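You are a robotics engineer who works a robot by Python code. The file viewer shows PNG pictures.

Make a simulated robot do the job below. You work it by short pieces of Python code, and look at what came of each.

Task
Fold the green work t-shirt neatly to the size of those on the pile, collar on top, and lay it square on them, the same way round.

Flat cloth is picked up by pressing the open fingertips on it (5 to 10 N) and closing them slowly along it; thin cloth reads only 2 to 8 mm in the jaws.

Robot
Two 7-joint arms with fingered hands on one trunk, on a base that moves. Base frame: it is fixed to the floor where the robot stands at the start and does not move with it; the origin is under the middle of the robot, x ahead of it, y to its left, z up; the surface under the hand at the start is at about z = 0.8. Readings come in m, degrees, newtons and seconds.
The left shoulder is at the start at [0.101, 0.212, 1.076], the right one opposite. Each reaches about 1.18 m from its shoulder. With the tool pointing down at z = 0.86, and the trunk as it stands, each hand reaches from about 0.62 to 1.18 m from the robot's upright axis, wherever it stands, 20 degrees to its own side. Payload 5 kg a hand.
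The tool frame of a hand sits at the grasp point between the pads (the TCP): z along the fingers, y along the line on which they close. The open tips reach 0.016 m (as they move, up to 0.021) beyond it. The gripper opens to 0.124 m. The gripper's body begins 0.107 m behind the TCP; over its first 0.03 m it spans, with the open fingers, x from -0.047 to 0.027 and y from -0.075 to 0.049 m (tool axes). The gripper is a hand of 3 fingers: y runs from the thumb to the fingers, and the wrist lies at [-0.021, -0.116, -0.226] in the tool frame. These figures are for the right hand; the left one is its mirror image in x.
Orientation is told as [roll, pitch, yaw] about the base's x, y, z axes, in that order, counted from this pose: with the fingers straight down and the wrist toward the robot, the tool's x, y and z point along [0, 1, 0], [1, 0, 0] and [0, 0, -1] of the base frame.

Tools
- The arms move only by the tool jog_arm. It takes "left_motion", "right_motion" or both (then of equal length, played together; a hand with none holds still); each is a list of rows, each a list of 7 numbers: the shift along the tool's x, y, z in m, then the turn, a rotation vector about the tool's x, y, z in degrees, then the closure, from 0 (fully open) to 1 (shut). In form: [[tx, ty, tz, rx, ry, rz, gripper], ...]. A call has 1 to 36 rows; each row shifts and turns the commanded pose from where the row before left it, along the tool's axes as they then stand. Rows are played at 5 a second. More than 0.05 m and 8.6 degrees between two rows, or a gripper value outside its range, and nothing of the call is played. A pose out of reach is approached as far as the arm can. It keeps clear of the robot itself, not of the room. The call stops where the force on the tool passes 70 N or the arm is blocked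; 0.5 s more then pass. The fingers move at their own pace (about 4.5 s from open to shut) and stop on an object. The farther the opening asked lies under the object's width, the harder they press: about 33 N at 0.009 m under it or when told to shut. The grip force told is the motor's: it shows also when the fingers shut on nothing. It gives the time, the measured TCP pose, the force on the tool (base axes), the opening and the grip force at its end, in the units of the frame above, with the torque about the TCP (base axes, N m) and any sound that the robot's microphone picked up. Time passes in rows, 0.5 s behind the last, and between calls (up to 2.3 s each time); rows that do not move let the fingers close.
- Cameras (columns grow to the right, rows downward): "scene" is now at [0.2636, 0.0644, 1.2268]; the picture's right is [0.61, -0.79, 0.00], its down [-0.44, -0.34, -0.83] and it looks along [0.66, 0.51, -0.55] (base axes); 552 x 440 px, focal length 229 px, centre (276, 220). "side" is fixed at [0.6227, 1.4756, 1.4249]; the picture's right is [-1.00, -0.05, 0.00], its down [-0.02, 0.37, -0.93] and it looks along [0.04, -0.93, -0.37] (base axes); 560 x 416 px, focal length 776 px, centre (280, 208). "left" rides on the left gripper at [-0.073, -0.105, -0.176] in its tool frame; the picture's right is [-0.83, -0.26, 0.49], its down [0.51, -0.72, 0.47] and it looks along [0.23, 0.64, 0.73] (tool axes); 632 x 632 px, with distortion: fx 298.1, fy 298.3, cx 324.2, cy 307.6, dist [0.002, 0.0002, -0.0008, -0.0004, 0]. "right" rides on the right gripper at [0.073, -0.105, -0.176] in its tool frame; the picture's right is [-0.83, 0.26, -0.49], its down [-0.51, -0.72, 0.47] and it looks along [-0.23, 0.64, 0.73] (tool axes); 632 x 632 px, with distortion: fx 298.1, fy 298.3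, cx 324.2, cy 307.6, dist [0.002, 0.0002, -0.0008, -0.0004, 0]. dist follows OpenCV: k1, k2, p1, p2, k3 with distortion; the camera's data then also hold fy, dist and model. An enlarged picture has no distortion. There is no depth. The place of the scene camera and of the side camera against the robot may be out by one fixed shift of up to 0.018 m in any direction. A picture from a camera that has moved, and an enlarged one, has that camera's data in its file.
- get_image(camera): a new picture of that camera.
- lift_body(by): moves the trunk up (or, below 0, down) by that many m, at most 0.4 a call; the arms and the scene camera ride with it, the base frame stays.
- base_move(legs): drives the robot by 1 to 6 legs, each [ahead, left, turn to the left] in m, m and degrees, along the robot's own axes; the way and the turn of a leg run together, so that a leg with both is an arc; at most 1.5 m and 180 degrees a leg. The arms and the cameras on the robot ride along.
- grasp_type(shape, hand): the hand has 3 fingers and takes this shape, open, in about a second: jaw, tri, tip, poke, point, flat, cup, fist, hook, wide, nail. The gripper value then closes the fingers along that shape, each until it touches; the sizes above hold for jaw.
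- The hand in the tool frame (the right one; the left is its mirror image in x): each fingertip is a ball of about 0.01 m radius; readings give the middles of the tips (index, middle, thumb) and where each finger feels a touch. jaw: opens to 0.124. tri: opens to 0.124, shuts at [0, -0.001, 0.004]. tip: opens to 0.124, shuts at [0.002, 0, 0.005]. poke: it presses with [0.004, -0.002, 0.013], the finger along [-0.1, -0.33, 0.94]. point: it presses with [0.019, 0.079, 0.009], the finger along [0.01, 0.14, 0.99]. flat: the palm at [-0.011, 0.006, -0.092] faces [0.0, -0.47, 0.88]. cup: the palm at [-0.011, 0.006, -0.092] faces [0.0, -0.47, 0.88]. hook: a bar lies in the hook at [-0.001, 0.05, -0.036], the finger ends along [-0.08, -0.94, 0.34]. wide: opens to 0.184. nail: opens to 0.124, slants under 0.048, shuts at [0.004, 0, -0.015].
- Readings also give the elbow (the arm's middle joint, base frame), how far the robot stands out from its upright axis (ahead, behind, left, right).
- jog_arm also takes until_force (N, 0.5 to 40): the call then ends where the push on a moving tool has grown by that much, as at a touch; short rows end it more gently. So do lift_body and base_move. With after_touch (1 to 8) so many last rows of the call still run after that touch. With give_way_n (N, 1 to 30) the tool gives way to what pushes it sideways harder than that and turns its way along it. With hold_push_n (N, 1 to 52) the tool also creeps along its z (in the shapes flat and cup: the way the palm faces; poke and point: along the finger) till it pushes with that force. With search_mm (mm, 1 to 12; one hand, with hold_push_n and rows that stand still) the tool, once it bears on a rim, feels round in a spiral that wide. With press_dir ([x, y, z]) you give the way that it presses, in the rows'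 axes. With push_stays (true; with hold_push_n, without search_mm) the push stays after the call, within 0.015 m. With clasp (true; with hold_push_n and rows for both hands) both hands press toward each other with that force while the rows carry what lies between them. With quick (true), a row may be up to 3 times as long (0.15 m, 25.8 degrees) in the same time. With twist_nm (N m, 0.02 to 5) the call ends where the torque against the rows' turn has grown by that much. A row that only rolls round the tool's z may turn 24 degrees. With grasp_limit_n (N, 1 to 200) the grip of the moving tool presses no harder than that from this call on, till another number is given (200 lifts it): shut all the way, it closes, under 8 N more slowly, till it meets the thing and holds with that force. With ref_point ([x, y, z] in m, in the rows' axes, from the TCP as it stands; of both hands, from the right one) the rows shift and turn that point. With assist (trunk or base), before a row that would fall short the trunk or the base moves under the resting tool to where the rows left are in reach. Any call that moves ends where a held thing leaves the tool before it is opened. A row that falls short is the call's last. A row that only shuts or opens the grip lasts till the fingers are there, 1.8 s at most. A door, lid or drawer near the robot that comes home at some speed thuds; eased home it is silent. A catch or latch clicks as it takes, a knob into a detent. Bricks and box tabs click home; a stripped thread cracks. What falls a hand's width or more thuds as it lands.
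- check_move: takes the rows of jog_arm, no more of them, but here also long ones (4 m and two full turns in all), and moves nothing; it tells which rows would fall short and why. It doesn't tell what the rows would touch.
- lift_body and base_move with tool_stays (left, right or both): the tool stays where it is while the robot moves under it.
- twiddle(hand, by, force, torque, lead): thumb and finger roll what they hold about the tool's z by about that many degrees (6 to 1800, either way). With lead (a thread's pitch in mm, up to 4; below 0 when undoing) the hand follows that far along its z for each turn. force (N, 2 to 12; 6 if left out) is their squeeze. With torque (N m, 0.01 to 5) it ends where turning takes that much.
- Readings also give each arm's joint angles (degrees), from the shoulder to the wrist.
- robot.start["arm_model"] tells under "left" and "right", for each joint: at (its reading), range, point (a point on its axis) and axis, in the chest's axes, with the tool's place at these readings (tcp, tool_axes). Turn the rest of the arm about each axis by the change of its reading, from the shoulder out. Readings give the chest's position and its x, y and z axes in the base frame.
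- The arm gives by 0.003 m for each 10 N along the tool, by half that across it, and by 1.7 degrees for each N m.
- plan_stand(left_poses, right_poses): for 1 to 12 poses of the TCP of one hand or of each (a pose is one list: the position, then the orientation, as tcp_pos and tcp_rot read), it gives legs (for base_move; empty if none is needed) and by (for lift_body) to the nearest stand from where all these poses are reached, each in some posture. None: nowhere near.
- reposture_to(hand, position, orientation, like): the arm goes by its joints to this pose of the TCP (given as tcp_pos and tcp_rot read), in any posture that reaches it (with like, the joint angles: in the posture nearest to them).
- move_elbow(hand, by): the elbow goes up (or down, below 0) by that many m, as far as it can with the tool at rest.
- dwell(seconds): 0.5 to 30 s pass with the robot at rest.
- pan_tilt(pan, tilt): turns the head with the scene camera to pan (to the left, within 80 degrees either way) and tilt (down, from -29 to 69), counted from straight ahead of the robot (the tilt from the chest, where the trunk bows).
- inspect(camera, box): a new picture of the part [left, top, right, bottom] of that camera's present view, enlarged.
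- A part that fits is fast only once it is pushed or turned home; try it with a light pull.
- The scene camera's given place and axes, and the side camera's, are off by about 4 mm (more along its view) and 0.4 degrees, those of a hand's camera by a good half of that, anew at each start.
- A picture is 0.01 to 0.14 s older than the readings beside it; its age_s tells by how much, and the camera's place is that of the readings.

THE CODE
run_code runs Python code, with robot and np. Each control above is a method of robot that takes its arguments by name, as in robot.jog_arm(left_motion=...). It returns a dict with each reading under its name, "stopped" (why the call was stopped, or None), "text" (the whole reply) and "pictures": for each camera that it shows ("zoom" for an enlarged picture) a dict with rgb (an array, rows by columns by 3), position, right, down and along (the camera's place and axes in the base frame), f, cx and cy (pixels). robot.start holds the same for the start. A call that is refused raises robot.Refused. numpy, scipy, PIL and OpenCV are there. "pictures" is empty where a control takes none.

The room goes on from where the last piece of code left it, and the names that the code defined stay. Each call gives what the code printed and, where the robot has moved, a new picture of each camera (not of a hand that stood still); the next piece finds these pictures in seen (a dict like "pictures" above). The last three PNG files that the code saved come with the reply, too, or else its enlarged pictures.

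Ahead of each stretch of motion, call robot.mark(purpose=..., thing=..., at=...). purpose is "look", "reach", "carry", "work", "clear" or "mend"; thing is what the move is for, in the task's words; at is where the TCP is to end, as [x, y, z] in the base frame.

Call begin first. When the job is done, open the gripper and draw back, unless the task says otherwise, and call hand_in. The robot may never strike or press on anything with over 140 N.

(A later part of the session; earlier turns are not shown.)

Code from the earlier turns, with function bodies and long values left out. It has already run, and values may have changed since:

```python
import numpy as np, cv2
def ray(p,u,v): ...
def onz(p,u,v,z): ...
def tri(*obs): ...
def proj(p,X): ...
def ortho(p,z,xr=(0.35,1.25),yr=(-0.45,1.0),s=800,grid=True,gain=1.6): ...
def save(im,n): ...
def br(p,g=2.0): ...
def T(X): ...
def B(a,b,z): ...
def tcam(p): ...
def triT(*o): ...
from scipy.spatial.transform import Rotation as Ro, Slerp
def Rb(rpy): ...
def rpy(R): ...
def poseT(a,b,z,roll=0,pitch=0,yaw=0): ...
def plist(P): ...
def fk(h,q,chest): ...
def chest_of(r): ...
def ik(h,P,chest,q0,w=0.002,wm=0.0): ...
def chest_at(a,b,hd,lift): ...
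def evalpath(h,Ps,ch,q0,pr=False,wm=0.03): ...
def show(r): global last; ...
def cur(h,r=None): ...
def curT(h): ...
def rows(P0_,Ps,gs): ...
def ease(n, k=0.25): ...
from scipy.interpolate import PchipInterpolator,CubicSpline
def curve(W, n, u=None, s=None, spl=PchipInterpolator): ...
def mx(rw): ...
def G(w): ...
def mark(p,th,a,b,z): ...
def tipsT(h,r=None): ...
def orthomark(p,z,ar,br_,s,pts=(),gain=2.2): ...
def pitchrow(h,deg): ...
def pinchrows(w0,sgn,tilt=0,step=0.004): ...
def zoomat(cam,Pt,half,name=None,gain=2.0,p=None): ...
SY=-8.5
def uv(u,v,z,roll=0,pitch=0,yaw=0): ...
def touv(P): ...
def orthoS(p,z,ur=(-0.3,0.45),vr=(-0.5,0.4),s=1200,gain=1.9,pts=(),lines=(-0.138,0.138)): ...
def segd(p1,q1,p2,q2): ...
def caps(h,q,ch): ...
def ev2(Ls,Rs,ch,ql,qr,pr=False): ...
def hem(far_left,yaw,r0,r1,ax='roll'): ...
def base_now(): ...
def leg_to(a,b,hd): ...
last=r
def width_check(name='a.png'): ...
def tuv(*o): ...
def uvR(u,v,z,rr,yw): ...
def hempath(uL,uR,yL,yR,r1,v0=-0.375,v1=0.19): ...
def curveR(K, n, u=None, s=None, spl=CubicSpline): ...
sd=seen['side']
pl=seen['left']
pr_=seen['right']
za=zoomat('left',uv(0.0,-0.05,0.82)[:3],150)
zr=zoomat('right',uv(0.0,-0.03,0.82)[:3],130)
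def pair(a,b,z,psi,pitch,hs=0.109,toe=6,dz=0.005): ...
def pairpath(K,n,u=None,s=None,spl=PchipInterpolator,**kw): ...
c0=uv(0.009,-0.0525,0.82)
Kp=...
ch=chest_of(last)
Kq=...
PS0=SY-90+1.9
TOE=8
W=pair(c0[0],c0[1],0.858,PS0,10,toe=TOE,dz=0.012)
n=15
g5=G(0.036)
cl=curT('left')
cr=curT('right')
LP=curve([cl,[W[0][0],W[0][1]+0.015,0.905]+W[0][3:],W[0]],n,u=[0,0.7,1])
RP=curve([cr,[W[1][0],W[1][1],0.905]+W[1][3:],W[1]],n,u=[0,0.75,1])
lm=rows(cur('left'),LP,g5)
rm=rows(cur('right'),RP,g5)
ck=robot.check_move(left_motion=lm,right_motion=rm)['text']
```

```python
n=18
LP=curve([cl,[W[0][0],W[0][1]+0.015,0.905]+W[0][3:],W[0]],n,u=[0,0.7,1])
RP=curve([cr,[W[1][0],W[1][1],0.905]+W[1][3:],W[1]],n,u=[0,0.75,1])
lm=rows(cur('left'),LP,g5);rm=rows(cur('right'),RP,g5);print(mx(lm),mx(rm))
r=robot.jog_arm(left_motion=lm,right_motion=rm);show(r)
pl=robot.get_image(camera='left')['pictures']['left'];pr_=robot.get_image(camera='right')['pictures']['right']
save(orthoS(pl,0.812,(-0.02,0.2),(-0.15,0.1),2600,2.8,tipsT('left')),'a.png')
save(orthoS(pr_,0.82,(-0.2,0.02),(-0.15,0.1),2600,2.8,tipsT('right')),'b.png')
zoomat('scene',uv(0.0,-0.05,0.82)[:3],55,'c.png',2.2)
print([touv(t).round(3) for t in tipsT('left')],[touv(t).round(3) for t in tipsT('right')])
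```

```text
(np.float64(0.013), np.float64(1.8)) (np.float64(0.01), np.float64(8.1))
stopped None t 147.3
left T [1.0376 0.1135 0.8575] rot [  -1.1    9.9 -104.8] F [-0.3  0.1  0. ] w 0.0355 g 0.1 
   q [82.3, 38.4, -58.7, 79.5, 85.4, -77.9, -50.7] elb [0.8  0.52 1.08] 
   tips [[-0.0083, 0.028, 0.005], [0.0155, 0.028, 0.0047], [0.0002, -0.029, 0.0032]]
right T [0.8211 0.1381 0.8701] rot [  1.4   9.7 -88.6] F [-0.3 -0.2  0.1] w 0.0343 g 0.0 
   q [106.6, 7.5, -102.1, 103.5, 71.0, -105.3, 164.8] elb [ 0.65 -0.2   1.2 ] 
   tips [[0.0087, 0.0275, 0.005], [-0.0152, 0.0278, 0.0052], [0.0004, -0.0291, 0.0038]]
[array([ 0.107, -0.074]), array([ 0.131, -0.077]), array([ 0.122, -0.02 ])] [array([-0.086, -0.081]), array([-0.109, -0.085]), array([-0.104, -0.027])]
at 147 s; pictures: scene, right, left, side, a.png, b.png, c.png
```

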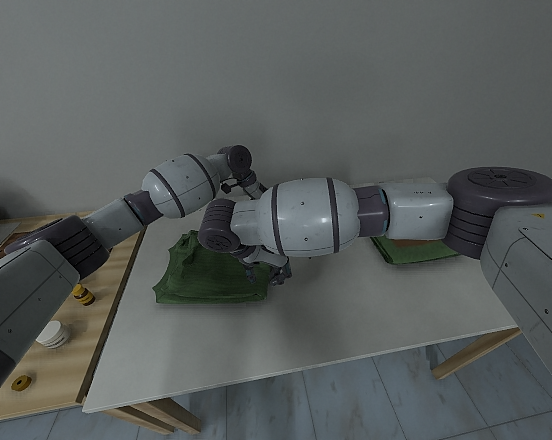

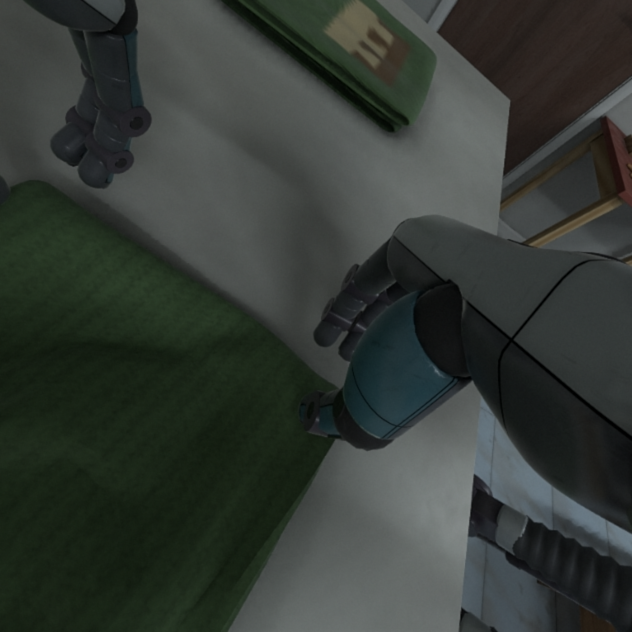

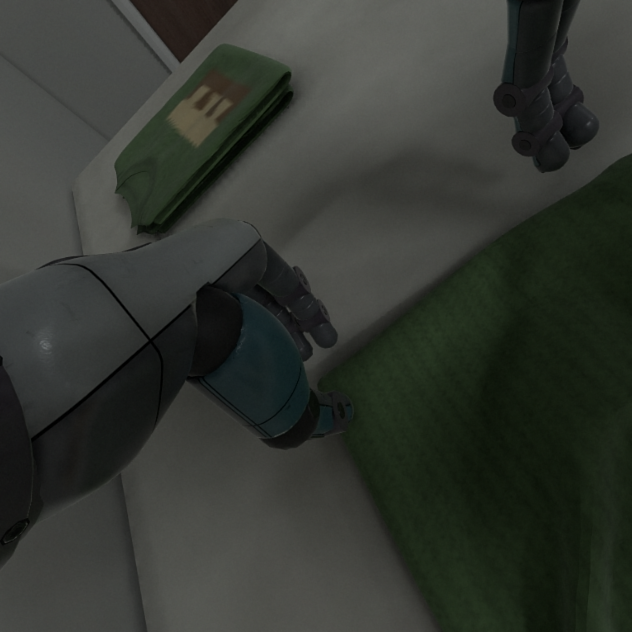

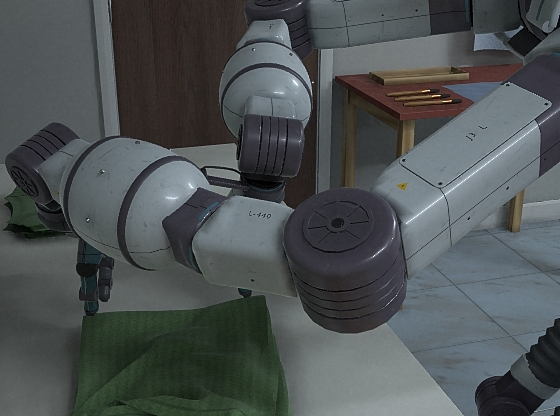

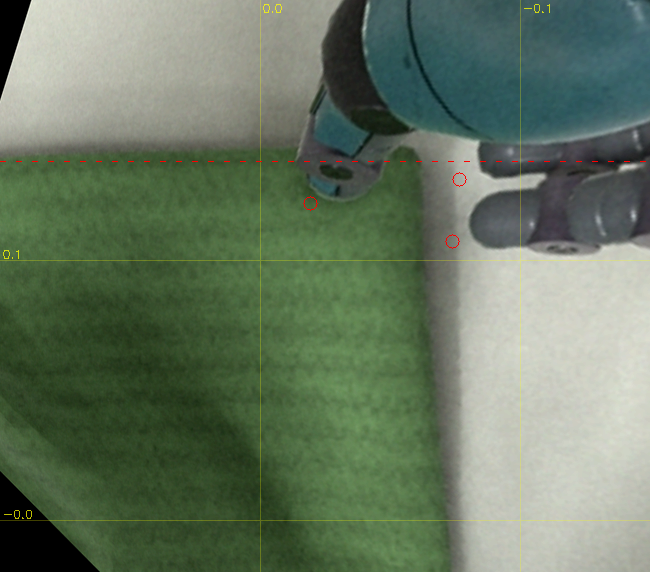

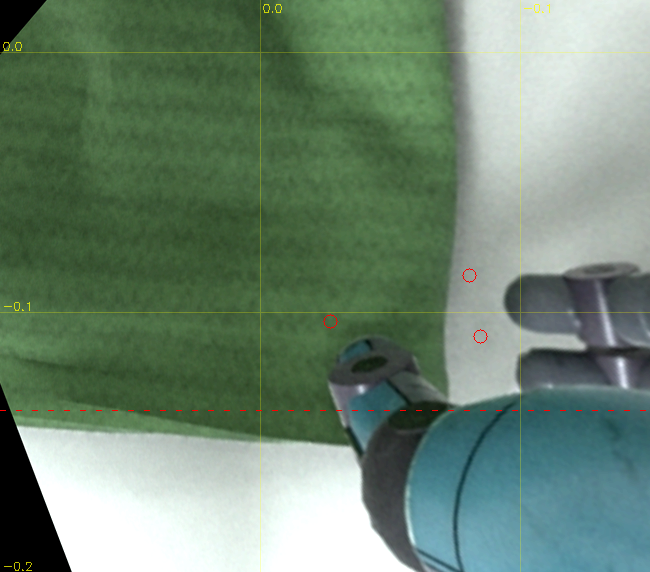

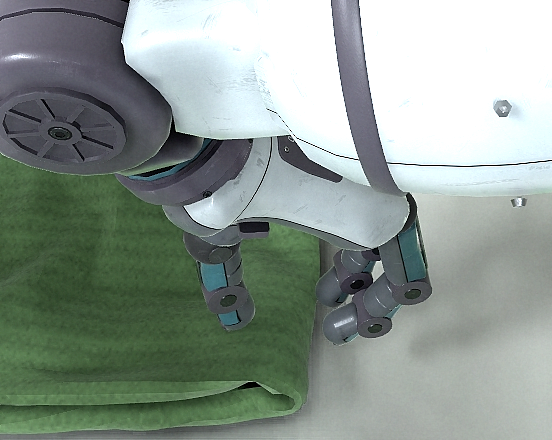

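```python
cl=curT('left');cr=curT('right')
def sh(c,du,dv,z):
    t=np.radians(SY);return [c[0]+du*np.cos(t)-dv*np.sin(t),c[1]+du*np.sin(t)+dv*np.cos(t),z]+list(c[3:])
s6=np.linspace(0,1,8)[1:]
LP=curve([cl,sh(cl,-0.002,0.001,0.83),sh(cl,-0.002,0.001,0.812)],7,s=s6)
RP=curve([cr,sh(cr,-0.004,0.001,0.838),sh(cr,-0.004,0.001,0.818)],7,s=s6)
r=robot.jog_arm(left_motion=rows(cur('left'),LP,g5),right_motion=rows(cur('right'),RP,g5),until_force=3);show(r)
mark('work','folded green work t-shirt: pinch the folded end',c0[0],c0[1],0.82)
st_=[[0,0,0,0,0,0,g5]]*5
r=robot.jog_arm(left_motion=st_,right_motion=st_,hold_push_n=6);show(r)
for h in ('left','right'):
    R=cur(h)[1];print(h,'F tool',(R.T@r[h+'_wrist_force']).round(1),'tq tool',(R.T@r[h+'_wrist_torque']).round(3),tipsT(h).round(4))
zoomat('left',uv(0.115,-0.05,0.81)[:3],90,'a.png',3);zoomat('right',uv(-0.1,-0.055,0.81)[:3],90,'b.png',3);zoomat('scene',uv(-0.1,-0.05,0.82)[:3],36,'c.png',2.2);
```

```text
stopped stopped in row 7 (left hand): the force on the tool changed by as much as was asked; the commanded pose now lies on the row's line, as far along as the tool got t 150.1
left T [1.0355 0.1148 0.8177] rot [  -1.1    9.9 -104.8] F [-0.2  0.2  0.6] w 0.0359 g 0.1 
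   q [80.3, 37.9, -60.0, 77.8, 84.8, -75.0, -52.6] elb [0.8  0.52 1.07] 
   tips [[-0.0079, 0.027, 0.0052], [0.0155, 0.028, 0.0047], [0.0002, -0.029, 0.0032]]
right T [0.8168 0.1397 0.8236] rot [  1.4   9.8 -88.6] F [-0.3  0.3  1.4] w 0.0359 g 0.0 
   q [103.9, 6.9, -105.1, 101.7, 68.1, -102.4, 165.3] elb [ 0.65 -0.19  1.18] 
   tips [[0.0087, 0.0275, 0.005], [-0.0152, 0.0278, 0.0052], [0.0004, -0.0291, 0.0038]]
stopped None t 151.6
left T [1.0351 0.1151 0.817 ] rot [  -1.     9.7 -104.7] F [ 0.7 -0.9  4.6] w 0.0363 g 0.0 
   q [80.1, 37.9, -59.9, 77.7, 84.9, -74.8, -52.8] elb [0.8  0.52 1.06] 
   tips [[-0.009, 0.0273, 0.0054], [0.0155, 0.028, 0.0047], [-0.0003, -0.0291, 0.0042]]
right T [0.8166 0.1398 0.8223] rot [  1.5   9.6 -88.7] F [-1.  -0.1  7.2] w 0.0359 g 0.1 
   q [103.8, 6.8, -105.2, 101.5, 67.8, -102.4, 165.4] elb [ 0.65 -0.19  1.18] 
   tips [[0.0086, 0.0266, 0.0057], [-0.0152, 0.0278, 0.0052], [0.0004, -0.0291, 0.0038]]
left_touch [[-0.0139, 0.0272, 0.0156], None, None]
right_touch [[0.013, 0.028, 0.0164], None, None]
left F tool [ 0.9 -0.1 -4.7] tq tool [-0.021 -0.008 -0.039] [[1.0197 0.0922 0.8072]
 [1.0432 0.0853 0.8074]
 [1.0422 0.1436 0.8178]]
right F tool [-0.8 -1.2 -7.1] tq tool [-0.074  0.107 -0.03 ] [[0.8259 0.1147 0.8125]
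 [0.8022 0.113  0.8121]
 [0.8165 0.1691 0.8234]]
at 152 s; pictures: scene, right, left, side, a.png, b.png, c.png
```

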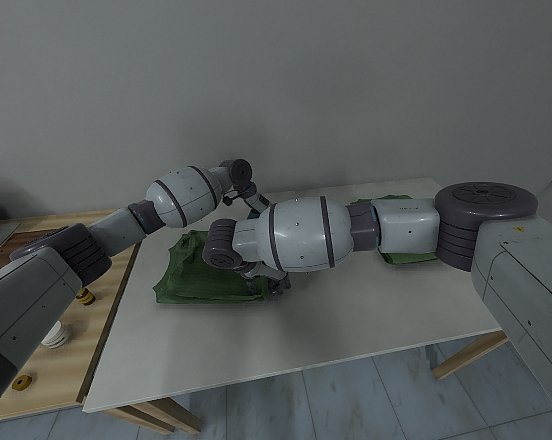

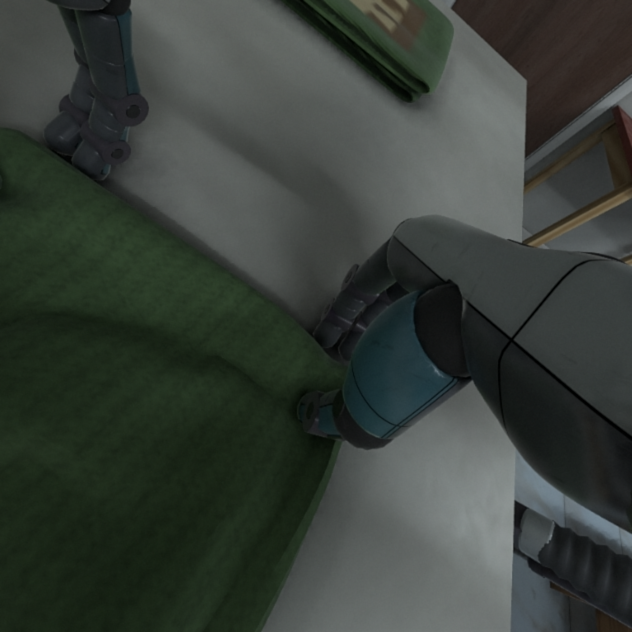

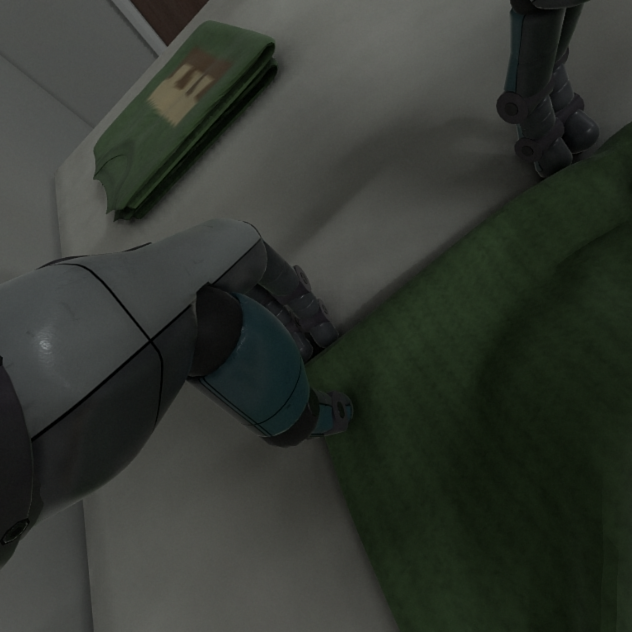

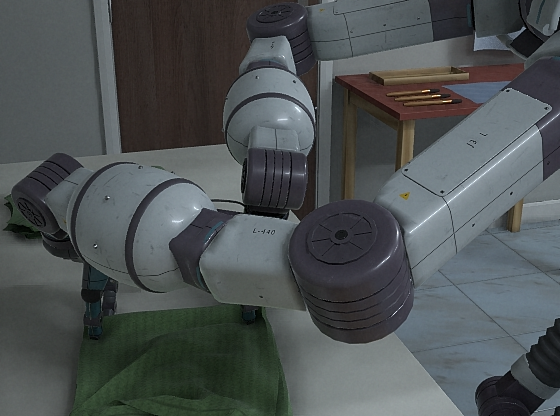

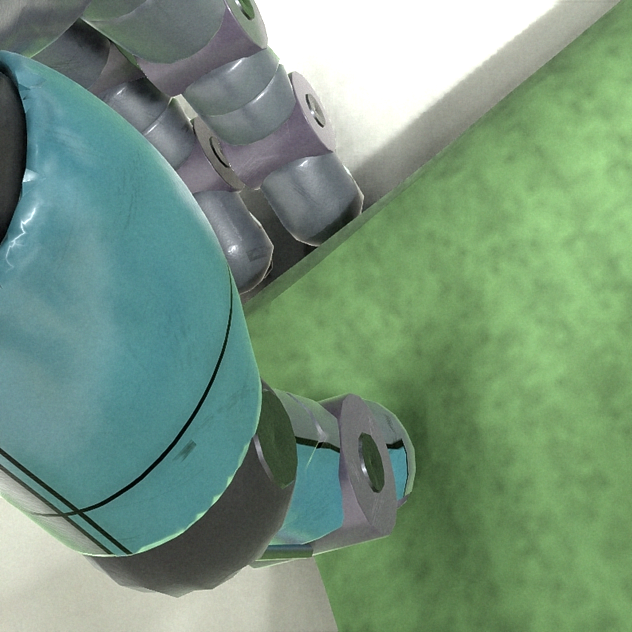

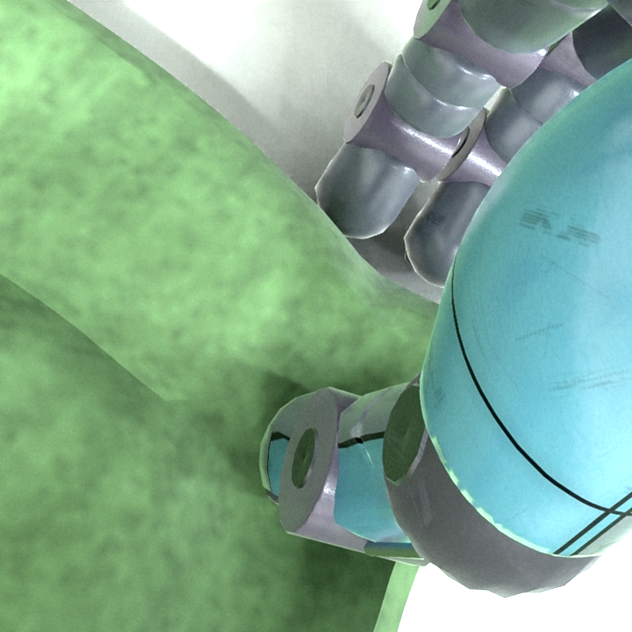

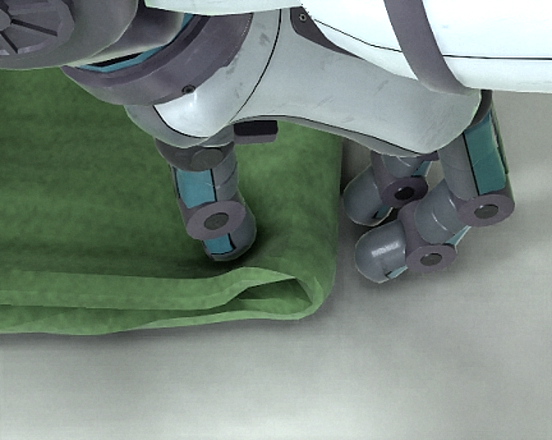

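```python
def foldpinch(w0):
    out=[];w=w0
    while w>0.0101:
        w-=0.0038;out.append([0,-0.0014,0,1.5,0,0,G(w)])
    return out+[[0,-0.001,0,0,0,0,1.0],[0,0,0,0,0,0,1.0],[0,0,0,0,0,0,1.0]]
r=robot.jog_arm(left_motion=foldpinch(0.036),right_motion=foldpinch(0.036),hold_push_n=5,grasp_limit_n=24);show(r)
zoomat('left',uv(0.115,-0.04,0.81)[:3],90,'a.png',3);zoomat('right',uv(-0.1,-0.045,0.81)[:3],90,'b.png',3);zoomat('scene',uv(-0.1,-0.045,0.82)[:3],36,'c.png',2.2);
```

```text
stopped None t 153.9
left T [1.0374 0.1247 0.8164] rot [  -1.5   20.2 -104.7] F [-1.4 -1.   4.2] w 0.0129 g 23.8 
   q [83.5, 36.1, -64.4, 77.4, 78.2, -80.1, -47.7] elb [0.81 0.5  1.08] 
   tips [[-0.0081, 0.0146, 0.0037], [0.0151, 0.0148, 0.0035], [-0.0027, -0.0106, 0.0013]]
right T [0.8168 0.1507 0.8232] rot [  1.8  20.5 -88.4] F [ 0.5 -1.5  4.2] w 0.0113 g 24.5 
   q [101.5, 11.6, -101.2, 104.0, 67.9, -95.2, 162.6] elb [ 0.63 -0.22  1.16] 
   tips [[0.0081, 0.0142, 0.0044], [-0.0144, 0.0128, 0.0036], [0.0003, -0.0111, 0.0029]]
at 154 s; pictures: scene, right, left, side, a.png, b.png, c.png
```

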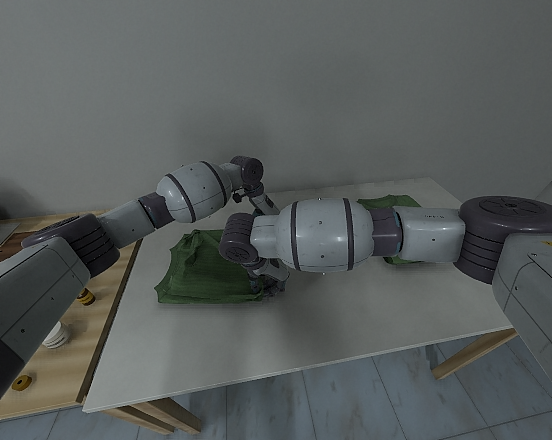

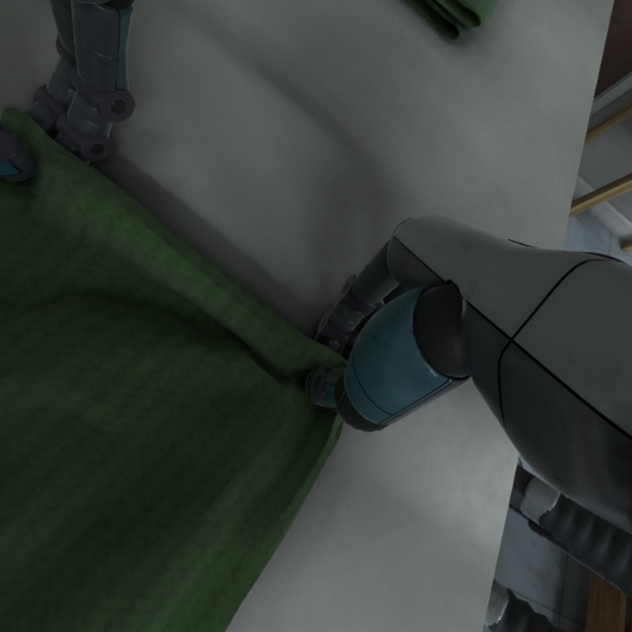

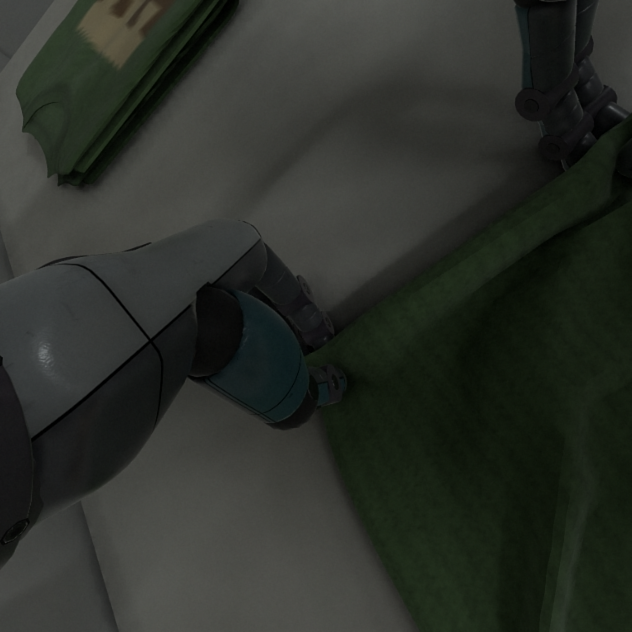

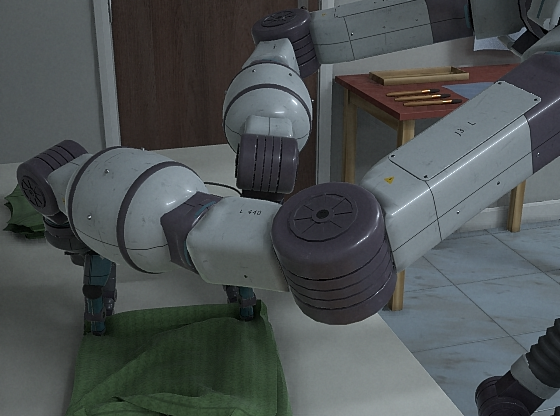

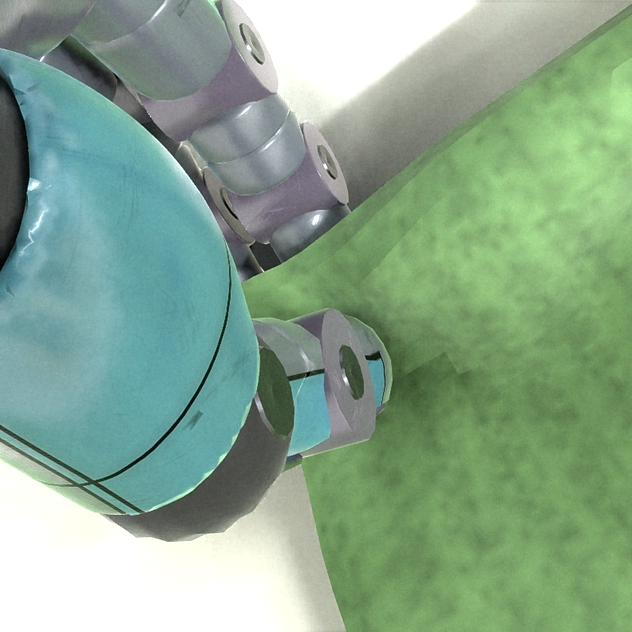

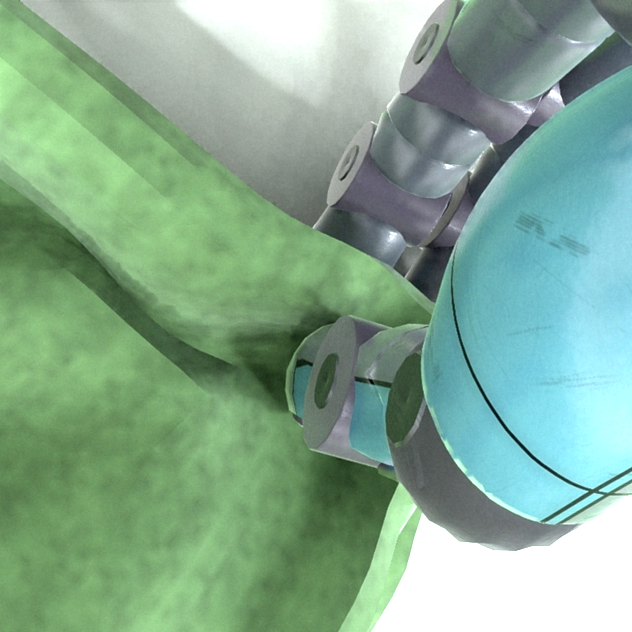

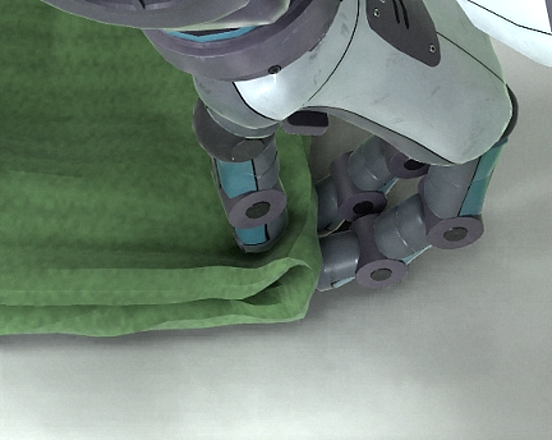

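```python
mark('carry','folded green work t-shirt: to the pile',0.85,-0.418,0.87)
cl=curT('left');cr=curT('right');cc=(cl+cr)/2
KW=dict(hs=0.110,toe=8,dz=0.006)
K=[(cc[0],cc[1],0.817,-96.7,20.4),(cc[0]+0.002,cc[1]+0.012,0.88,-96.7,19),(cc[0]+0.002,cc[1]+0.012,1.02,-95,10)]
LP,RP=pairpath(K,14,**KW)
lm=rows(cur('left'),LP,1);rm=rows(cur('right'),RP,1);print(mx(lm),mx(rm))
ck=robot.check_move(left_motion=lm,right_motion=rm)['text'];print(ck[:200])
if ck.startswith('every'):
    r=robot.jog_arm(left_motion=lm,right_motion=rm);show(r)
    zoomat('scene',(0.93,0.22,0.9),80,'a.png',2.2);zoomat('left',(0.97,0.15,0.98),200,'b.png',3);zoomat('right',(0.88,0.17,0.98),200,'c.png',3)
```

```text
(np.float64(0.02), np.float64(1.5)) (np.float64(0.02), np.float64(1.5))
every row is in reach
left fingertips at the last pose, as now bent (base frame): [[0.924, 0.469, 1.012], [0.948, 0.471, 1.012], [0.927, 0.493, 1.018]]
right fingertips at the last pose, as now bent (
stopped None t 157.4
left T [1.0388 0.1407 1.0182] rot [  -1.2   10.2 -103.6] F [-0.7 -0.4 -0.2] w 0.0055 g 24.0 
   q [91.4, 42.2, -55.1, 85.3, 90.8, -88.4, -43.6] elb [0.82 0.55 1.14] 
   tips [[-0.0091, 0.0128, 0.0052], [0.0165, 0.0124, 0.0047], [-0.0019, -0.0097, 0.0032]]
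right T [0.8196 0.1612 1.0239] rot [  1.1   9.8 -86.9] F [-0.2 -0.  -0.3] w 0.007 g 24.5 
   q [128.1, 4.6, -103.6, 106.1, 91.7, -100.3, 164.3] elb [ 0.66 -0.17  1.38] 
   tips [[0.007, 0.0142, 0.0043], [-0.016, 0.012, 0.0034], [0.0003, -0.0111, 0.0029]]
at 160 s; pictures: scene, right, left, side, a.png, b.png, c.png
```

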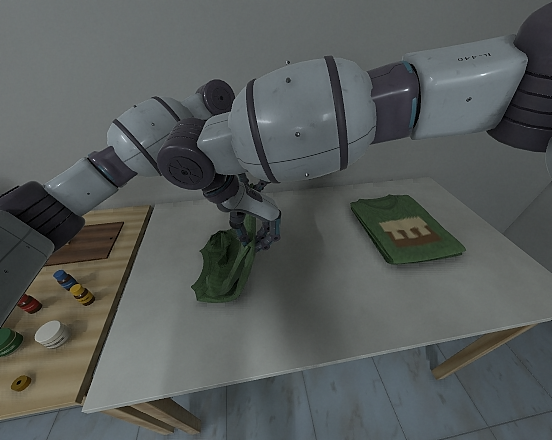

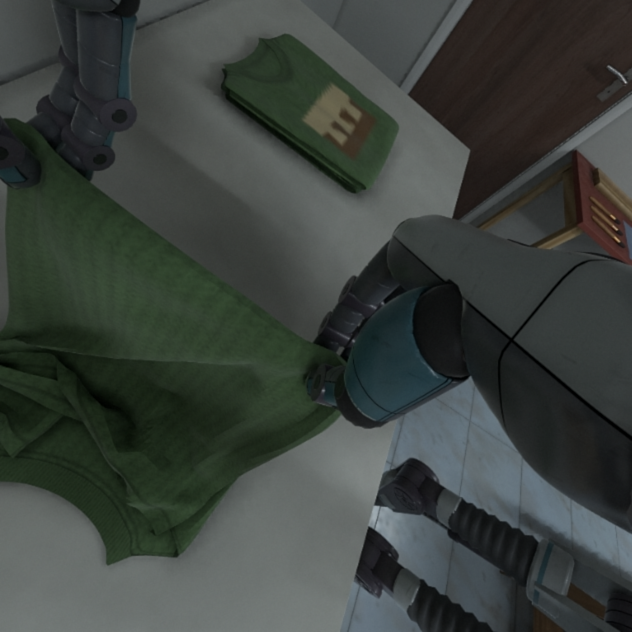

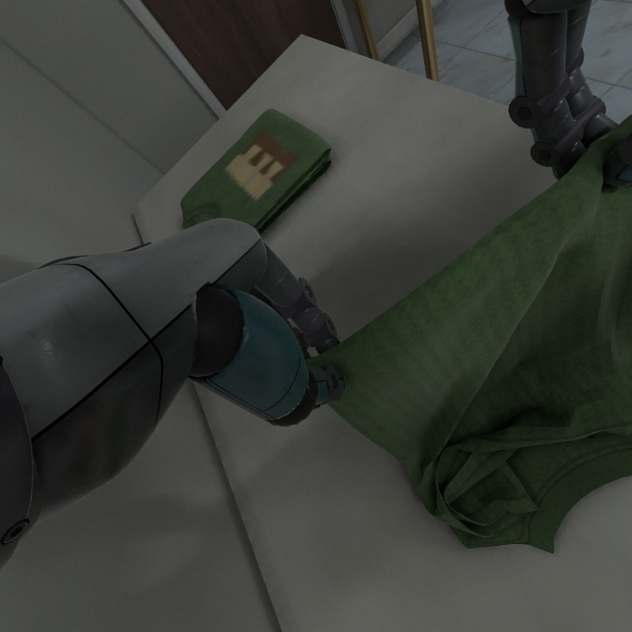

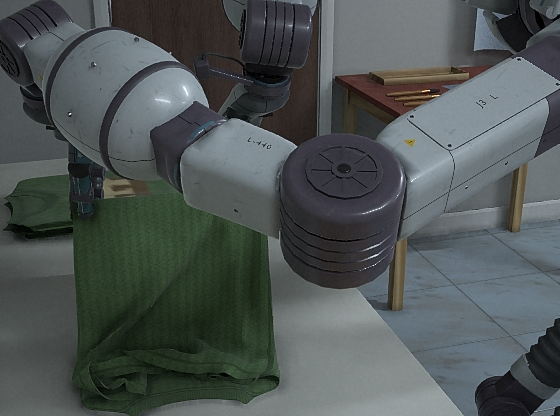

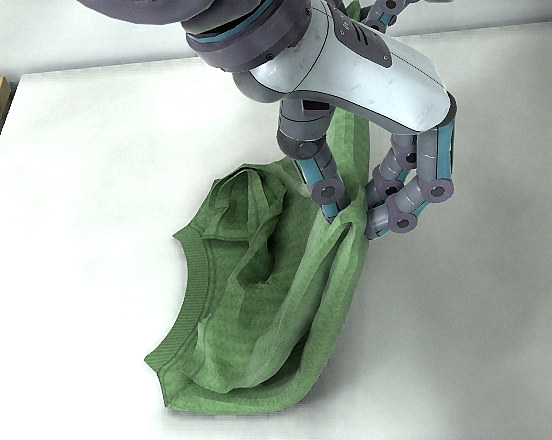

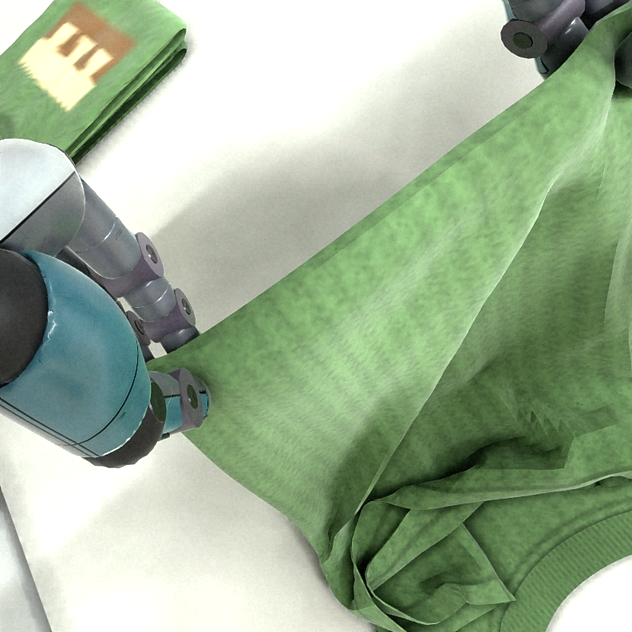

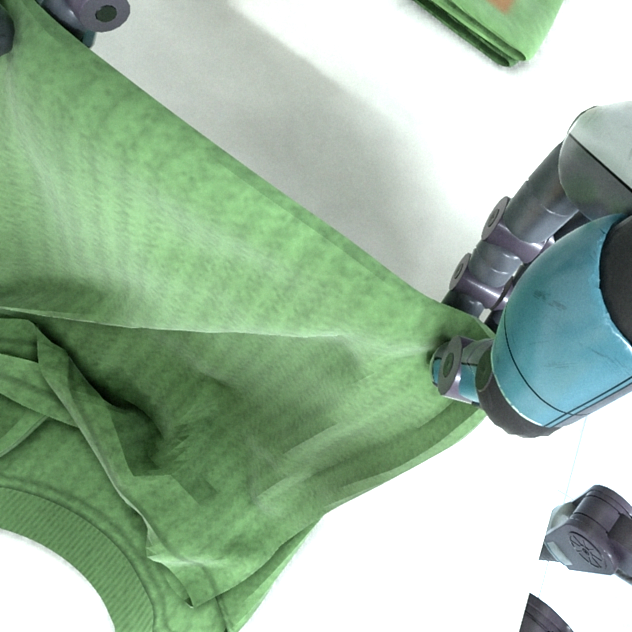

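```python
cl=curT('left');cr=curT('right');cc=(cl+cr)/2
K=[(cc[0],cc[1],1.019,-95,10),(0.93,0.135,1.12,-92,5),(0.93,0.1,1.2,-82,1),(0.93,0.02,1.225,-52,0),(0.93,-0.055,1.225,-22,0)]
n=32
LP,RP=pairpath(K,n,s=ease(n,0.22),**KW)
lm=rows(cur('left'),LP,1);rm=rows(cur('right'),RP,1);print(mx(lm),mx(rm))
ck=robot.check_move(left_motion=lm,right_motion=rm)['text'];print(ck[:200])
if ck.startswith('every'):
    r=robot.jog_arm(left_motion=lm,right_motion=rm);show(r)
    zoomat('scene',(0.93,-0.055,1.05),90,'a.png',2.2);zoomat('side',(0.93,-0.055,1.03),150,'b.png',2.2);zoomat('left',(0.93,0.0,1.15),200,'c.png',3)
```

```text
(np.float64(0.018), np.float64(4.7)) (np.float64(0.021), np.float64(4.7))
every row is in reach
left fingertips at the last pose, as now bent (base frame): [[0.909, 0.359, 1.22], [0.913, 0.385, 1.22], [0.888, 0.371, 1.222]]
right fingertips at the last pose, as now bent (ba
stopped None t 168.1
left T [0.9713 0.0462 1.2247] rot [ -0.1  -0.1 -30.1] F [-0.1 -0.4 -0.8] w 0.0039 g 23.4 
   q [106.8, 39.1, -57.3, 108.3, 61.5, -96.4, 50.2] elb [0.85 0.51 1.24] 
   tips [[-0.011, 0.0114, 0.0052], [0.0157, 0.0119, 0.005], [0.0009, -0.0106, 0.0026]]
right T [ 0.8894 -0.1576  1.2313] rot [  0.2  -0.  -14. ] F [-0.3 -0.2 -0.3] w 0.0051 g 24.3 
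   q [140.8, 45.0, -100.6, 108.1, 79.3, -71.0, 58.7] elb [ 0.41 -0.41  1.43] 
   tips [[0.0095, 0.0133, 0.0049], [-0.0156, 0.0102, 0.004], [0.0035, -0.01, 0.0033]]
at 169 s; pictures: scene, right, left, side, a.png, b.png, c.png
```

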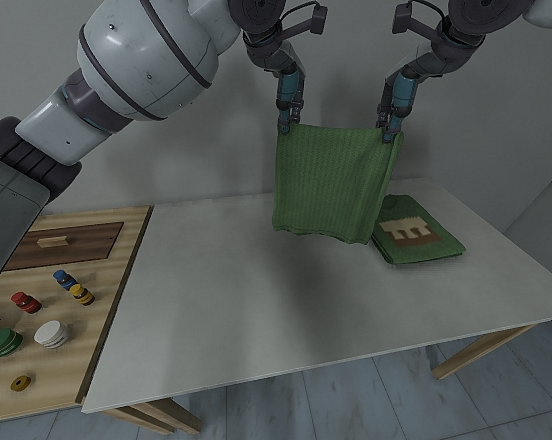

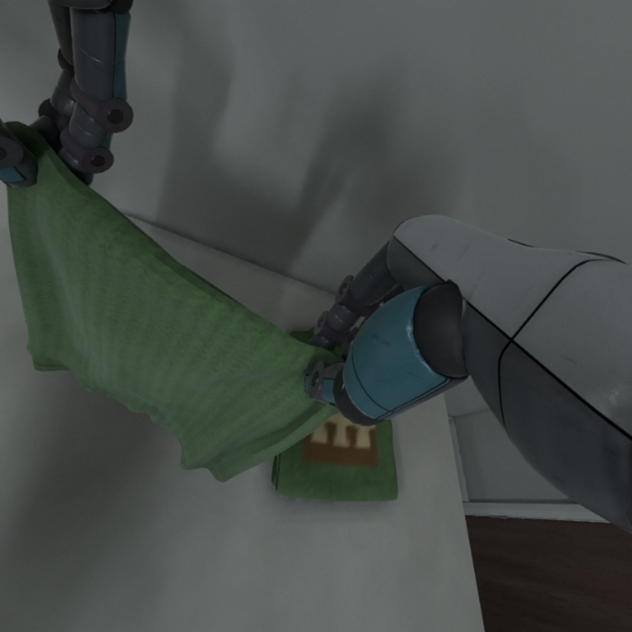

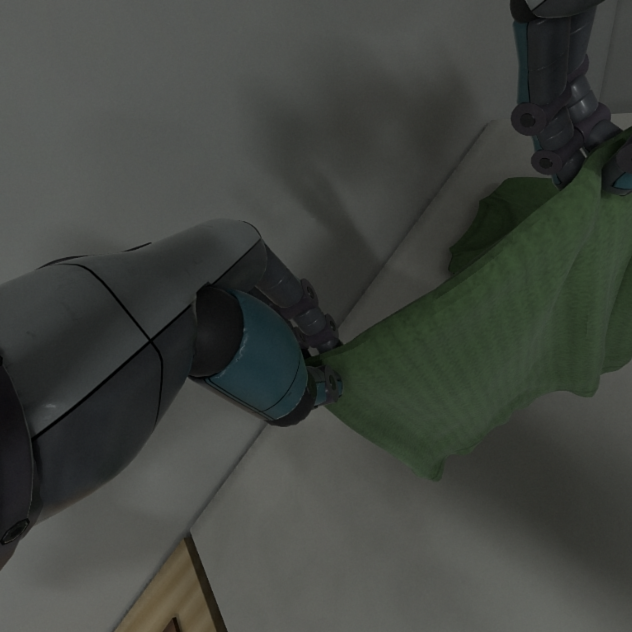

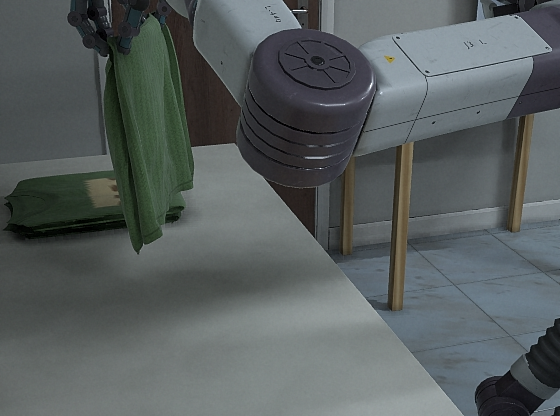

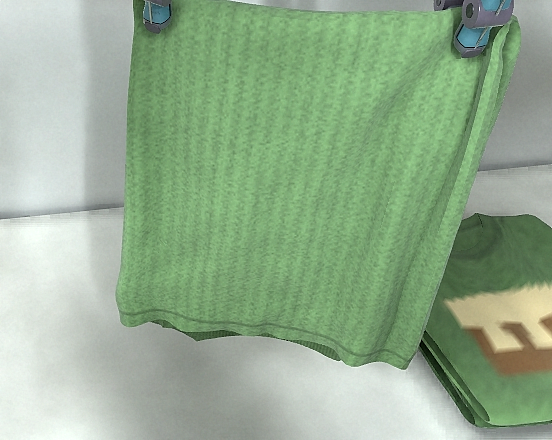

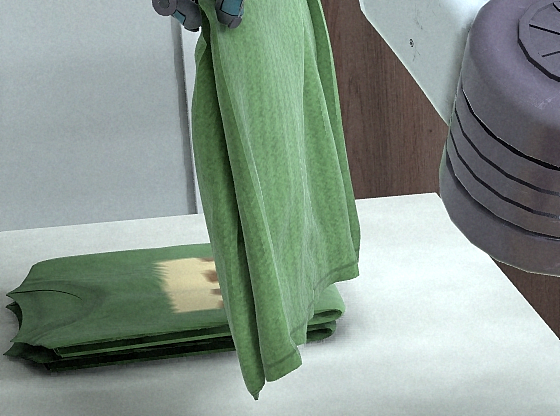

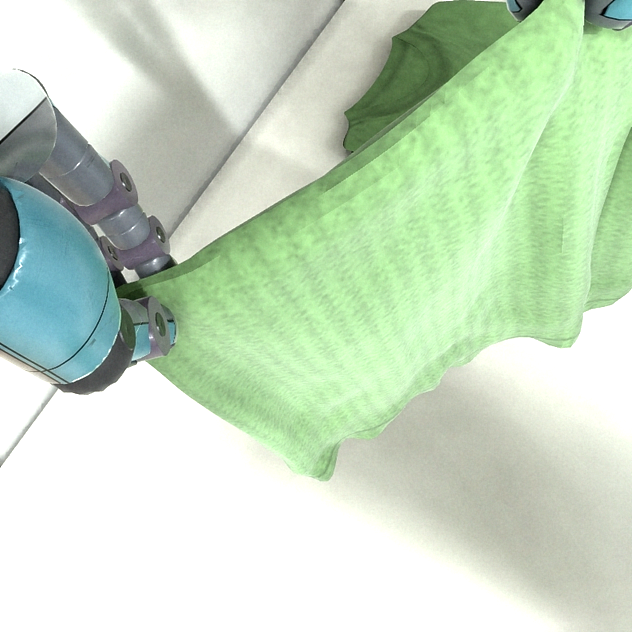

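```python
o,d=ray(seen['side'],137,253);o=T(o);d=T(d);low=o+d*(0.01-o[1])/d[1];print('lowest tip',low.round(3))
lg=leg_to(0.22,-0.435,1.8);print(lg)
if low[2]>0.85:
    r=robot.base_move(legs=[lg]);show(r);print(base_now())
```

```text
lowest tip [0.972 0.01  0.88 ]
[0.09297505004326323, -0.6552197078768904, 23.7]
stopped None t 175.2
left T [ 0.9593 -0.3009  1.2245] rot [-0.1 -0.1 -6.1] F [-0.1 -0.6 -0.6] w 0.0031 g 24.1 
   q [106.8, 39.0, -57.3, 108.3, 61.3, -96.6, 50.6] elb [0.66 0.07 1.24] 
   tips [[-0.0101, 0.0112, 0.005], [0.015, 0.0121, 0.0049], [0.0021, -0.0109, 0.0022]]
right T [ 0.9648 -0.5204  1.2318] rot [0.2 0.  9.5] F [-0.4 -0.3 -0.5] w 0.0031 g 24.4 
   q [140.9, 45.0, -100.6, 108.2, 79.4, -71.1, 58.7] elb [ 0.63 -0.94  1.43] 
   tips [[0.0084, 0.0128, 0.0048], [-0.0163, 0.0092, 0.0042], [0.0035, -0.01, 0.0033]]
(np.float64(0.21964836444108513), np.float64(-0.4251247416916078), np.float64(2.0))
at 175 s; pictures: scene, right, left, side
```

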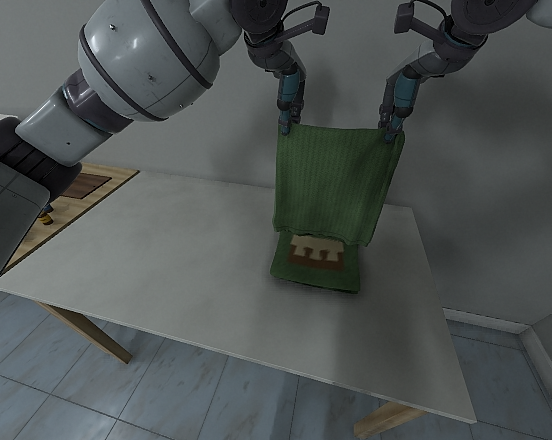

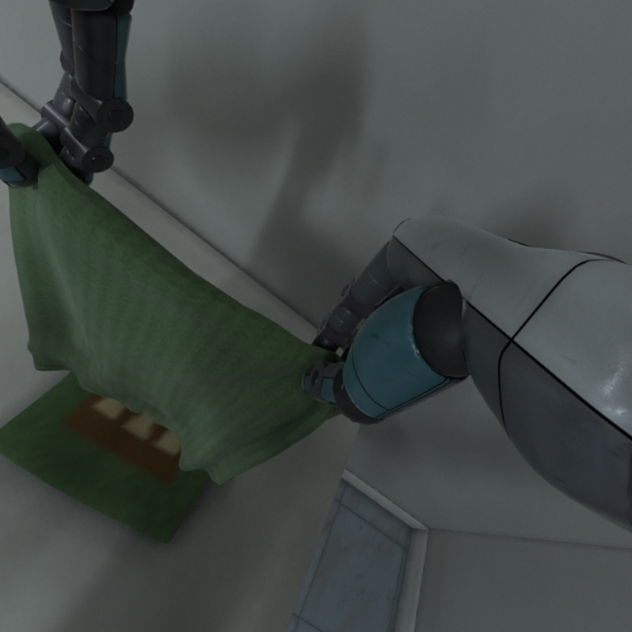

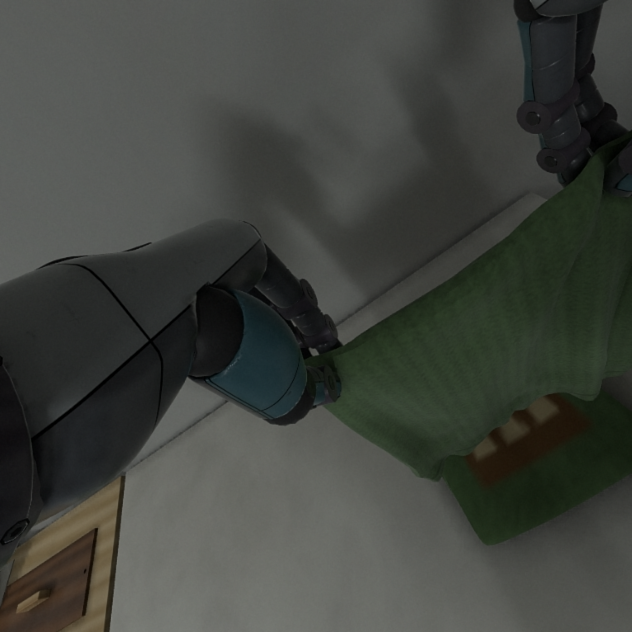

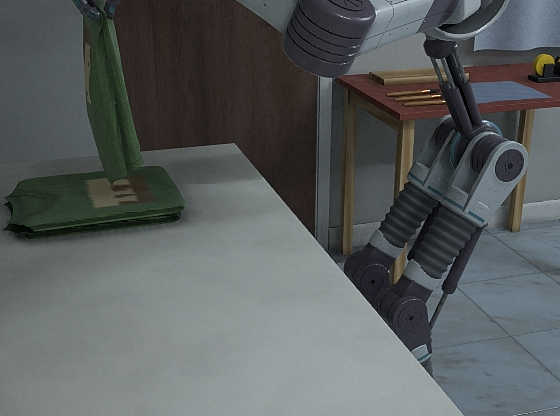

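```python
pl=seen['left'];pr_=seen['right'];s_=seen['scene']
for nm,p,pts in (('scene',s_,((271,274),(360,291))),('right',pr_,((0,452),(167,542))),('left',pl,((488,544),))):
    print(nm,[T(onz(p,u,v,0.828)).round(3) for u,v in pts])
save(ortho(tcam(s_),0.83,(0.75,1.25),(-0.65,-0.2),s=1300,gain=2),'a.png')
save(ortho(tcam(pr_),0.83,(0.75,1.25),(-0.65,-0.2),s=1300,gain=2.6),'b.png')
save(ortho(tcam(pl),0.83,(0.75,1.25),(-0.65,-0.2),s=1300,gain=2.6),'c.png')
cl=curT('left');cr=curT('right');cc=(cl+cr)/2;print(cc)
def bb(a): return -0.417+(a-0.835)*np.tan(np.radians(1.8))
K1=[(cc[0],cc[1],1.2245,1.7,0),(1.12,bb(1.12),1.222,1.8,-5),(1.225,bb(1.225),1.205,1.8,-10),(1.24,bb(1.24),1.175,1.8,-12)]
K2=[K1[-1],(1.19,bb(1.19),1.145,1.8,-16),(1.08,bb(1.08),1.105,1.8,-22),(0.96,bb(0.96),0.99,1.8,-33),(0.862,bb(0.862),0.885,1.8,-44)]
A1=pairpath(K1,16,**KW);A2=pairpath(K2,20,**KW)
print(robot.check_move(left_motion=rows(cur('left'),A1[0]+A2[0],1),right_motion=rows(cur('right'),A1[1]+A2[1],1))['text'][:300])
```

```text
scene [array([ 0.836, -0.29 ,  0.828]), array([ 0.84 , -0.554,  0.828])]
right [array([ 0.825, -0.303,  0.828]), array([ 0.835, -0.551,  0.828])]
left [array([ 0.824, -0.288,  0.828])]
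[ 0.96203543 -0.41063163  1.22815     0.05       -0.05        1.7       ]
every row is in reach
left fingertips at the last pose, as now bent (base frame): [[0.925, -0.006, 0.888], [0.919, 0.018, 0.891], [0.905, 0.002, 0.876]]
right fingertips at the last pose, as now bent (base frame): [[1.0, -0.19, 0.895], [1.008, -0.213, 0.896], [0.987, -0.203, 0.881]]
at 176 s; pictures: scene, side, a.png, b.png, c.png
```

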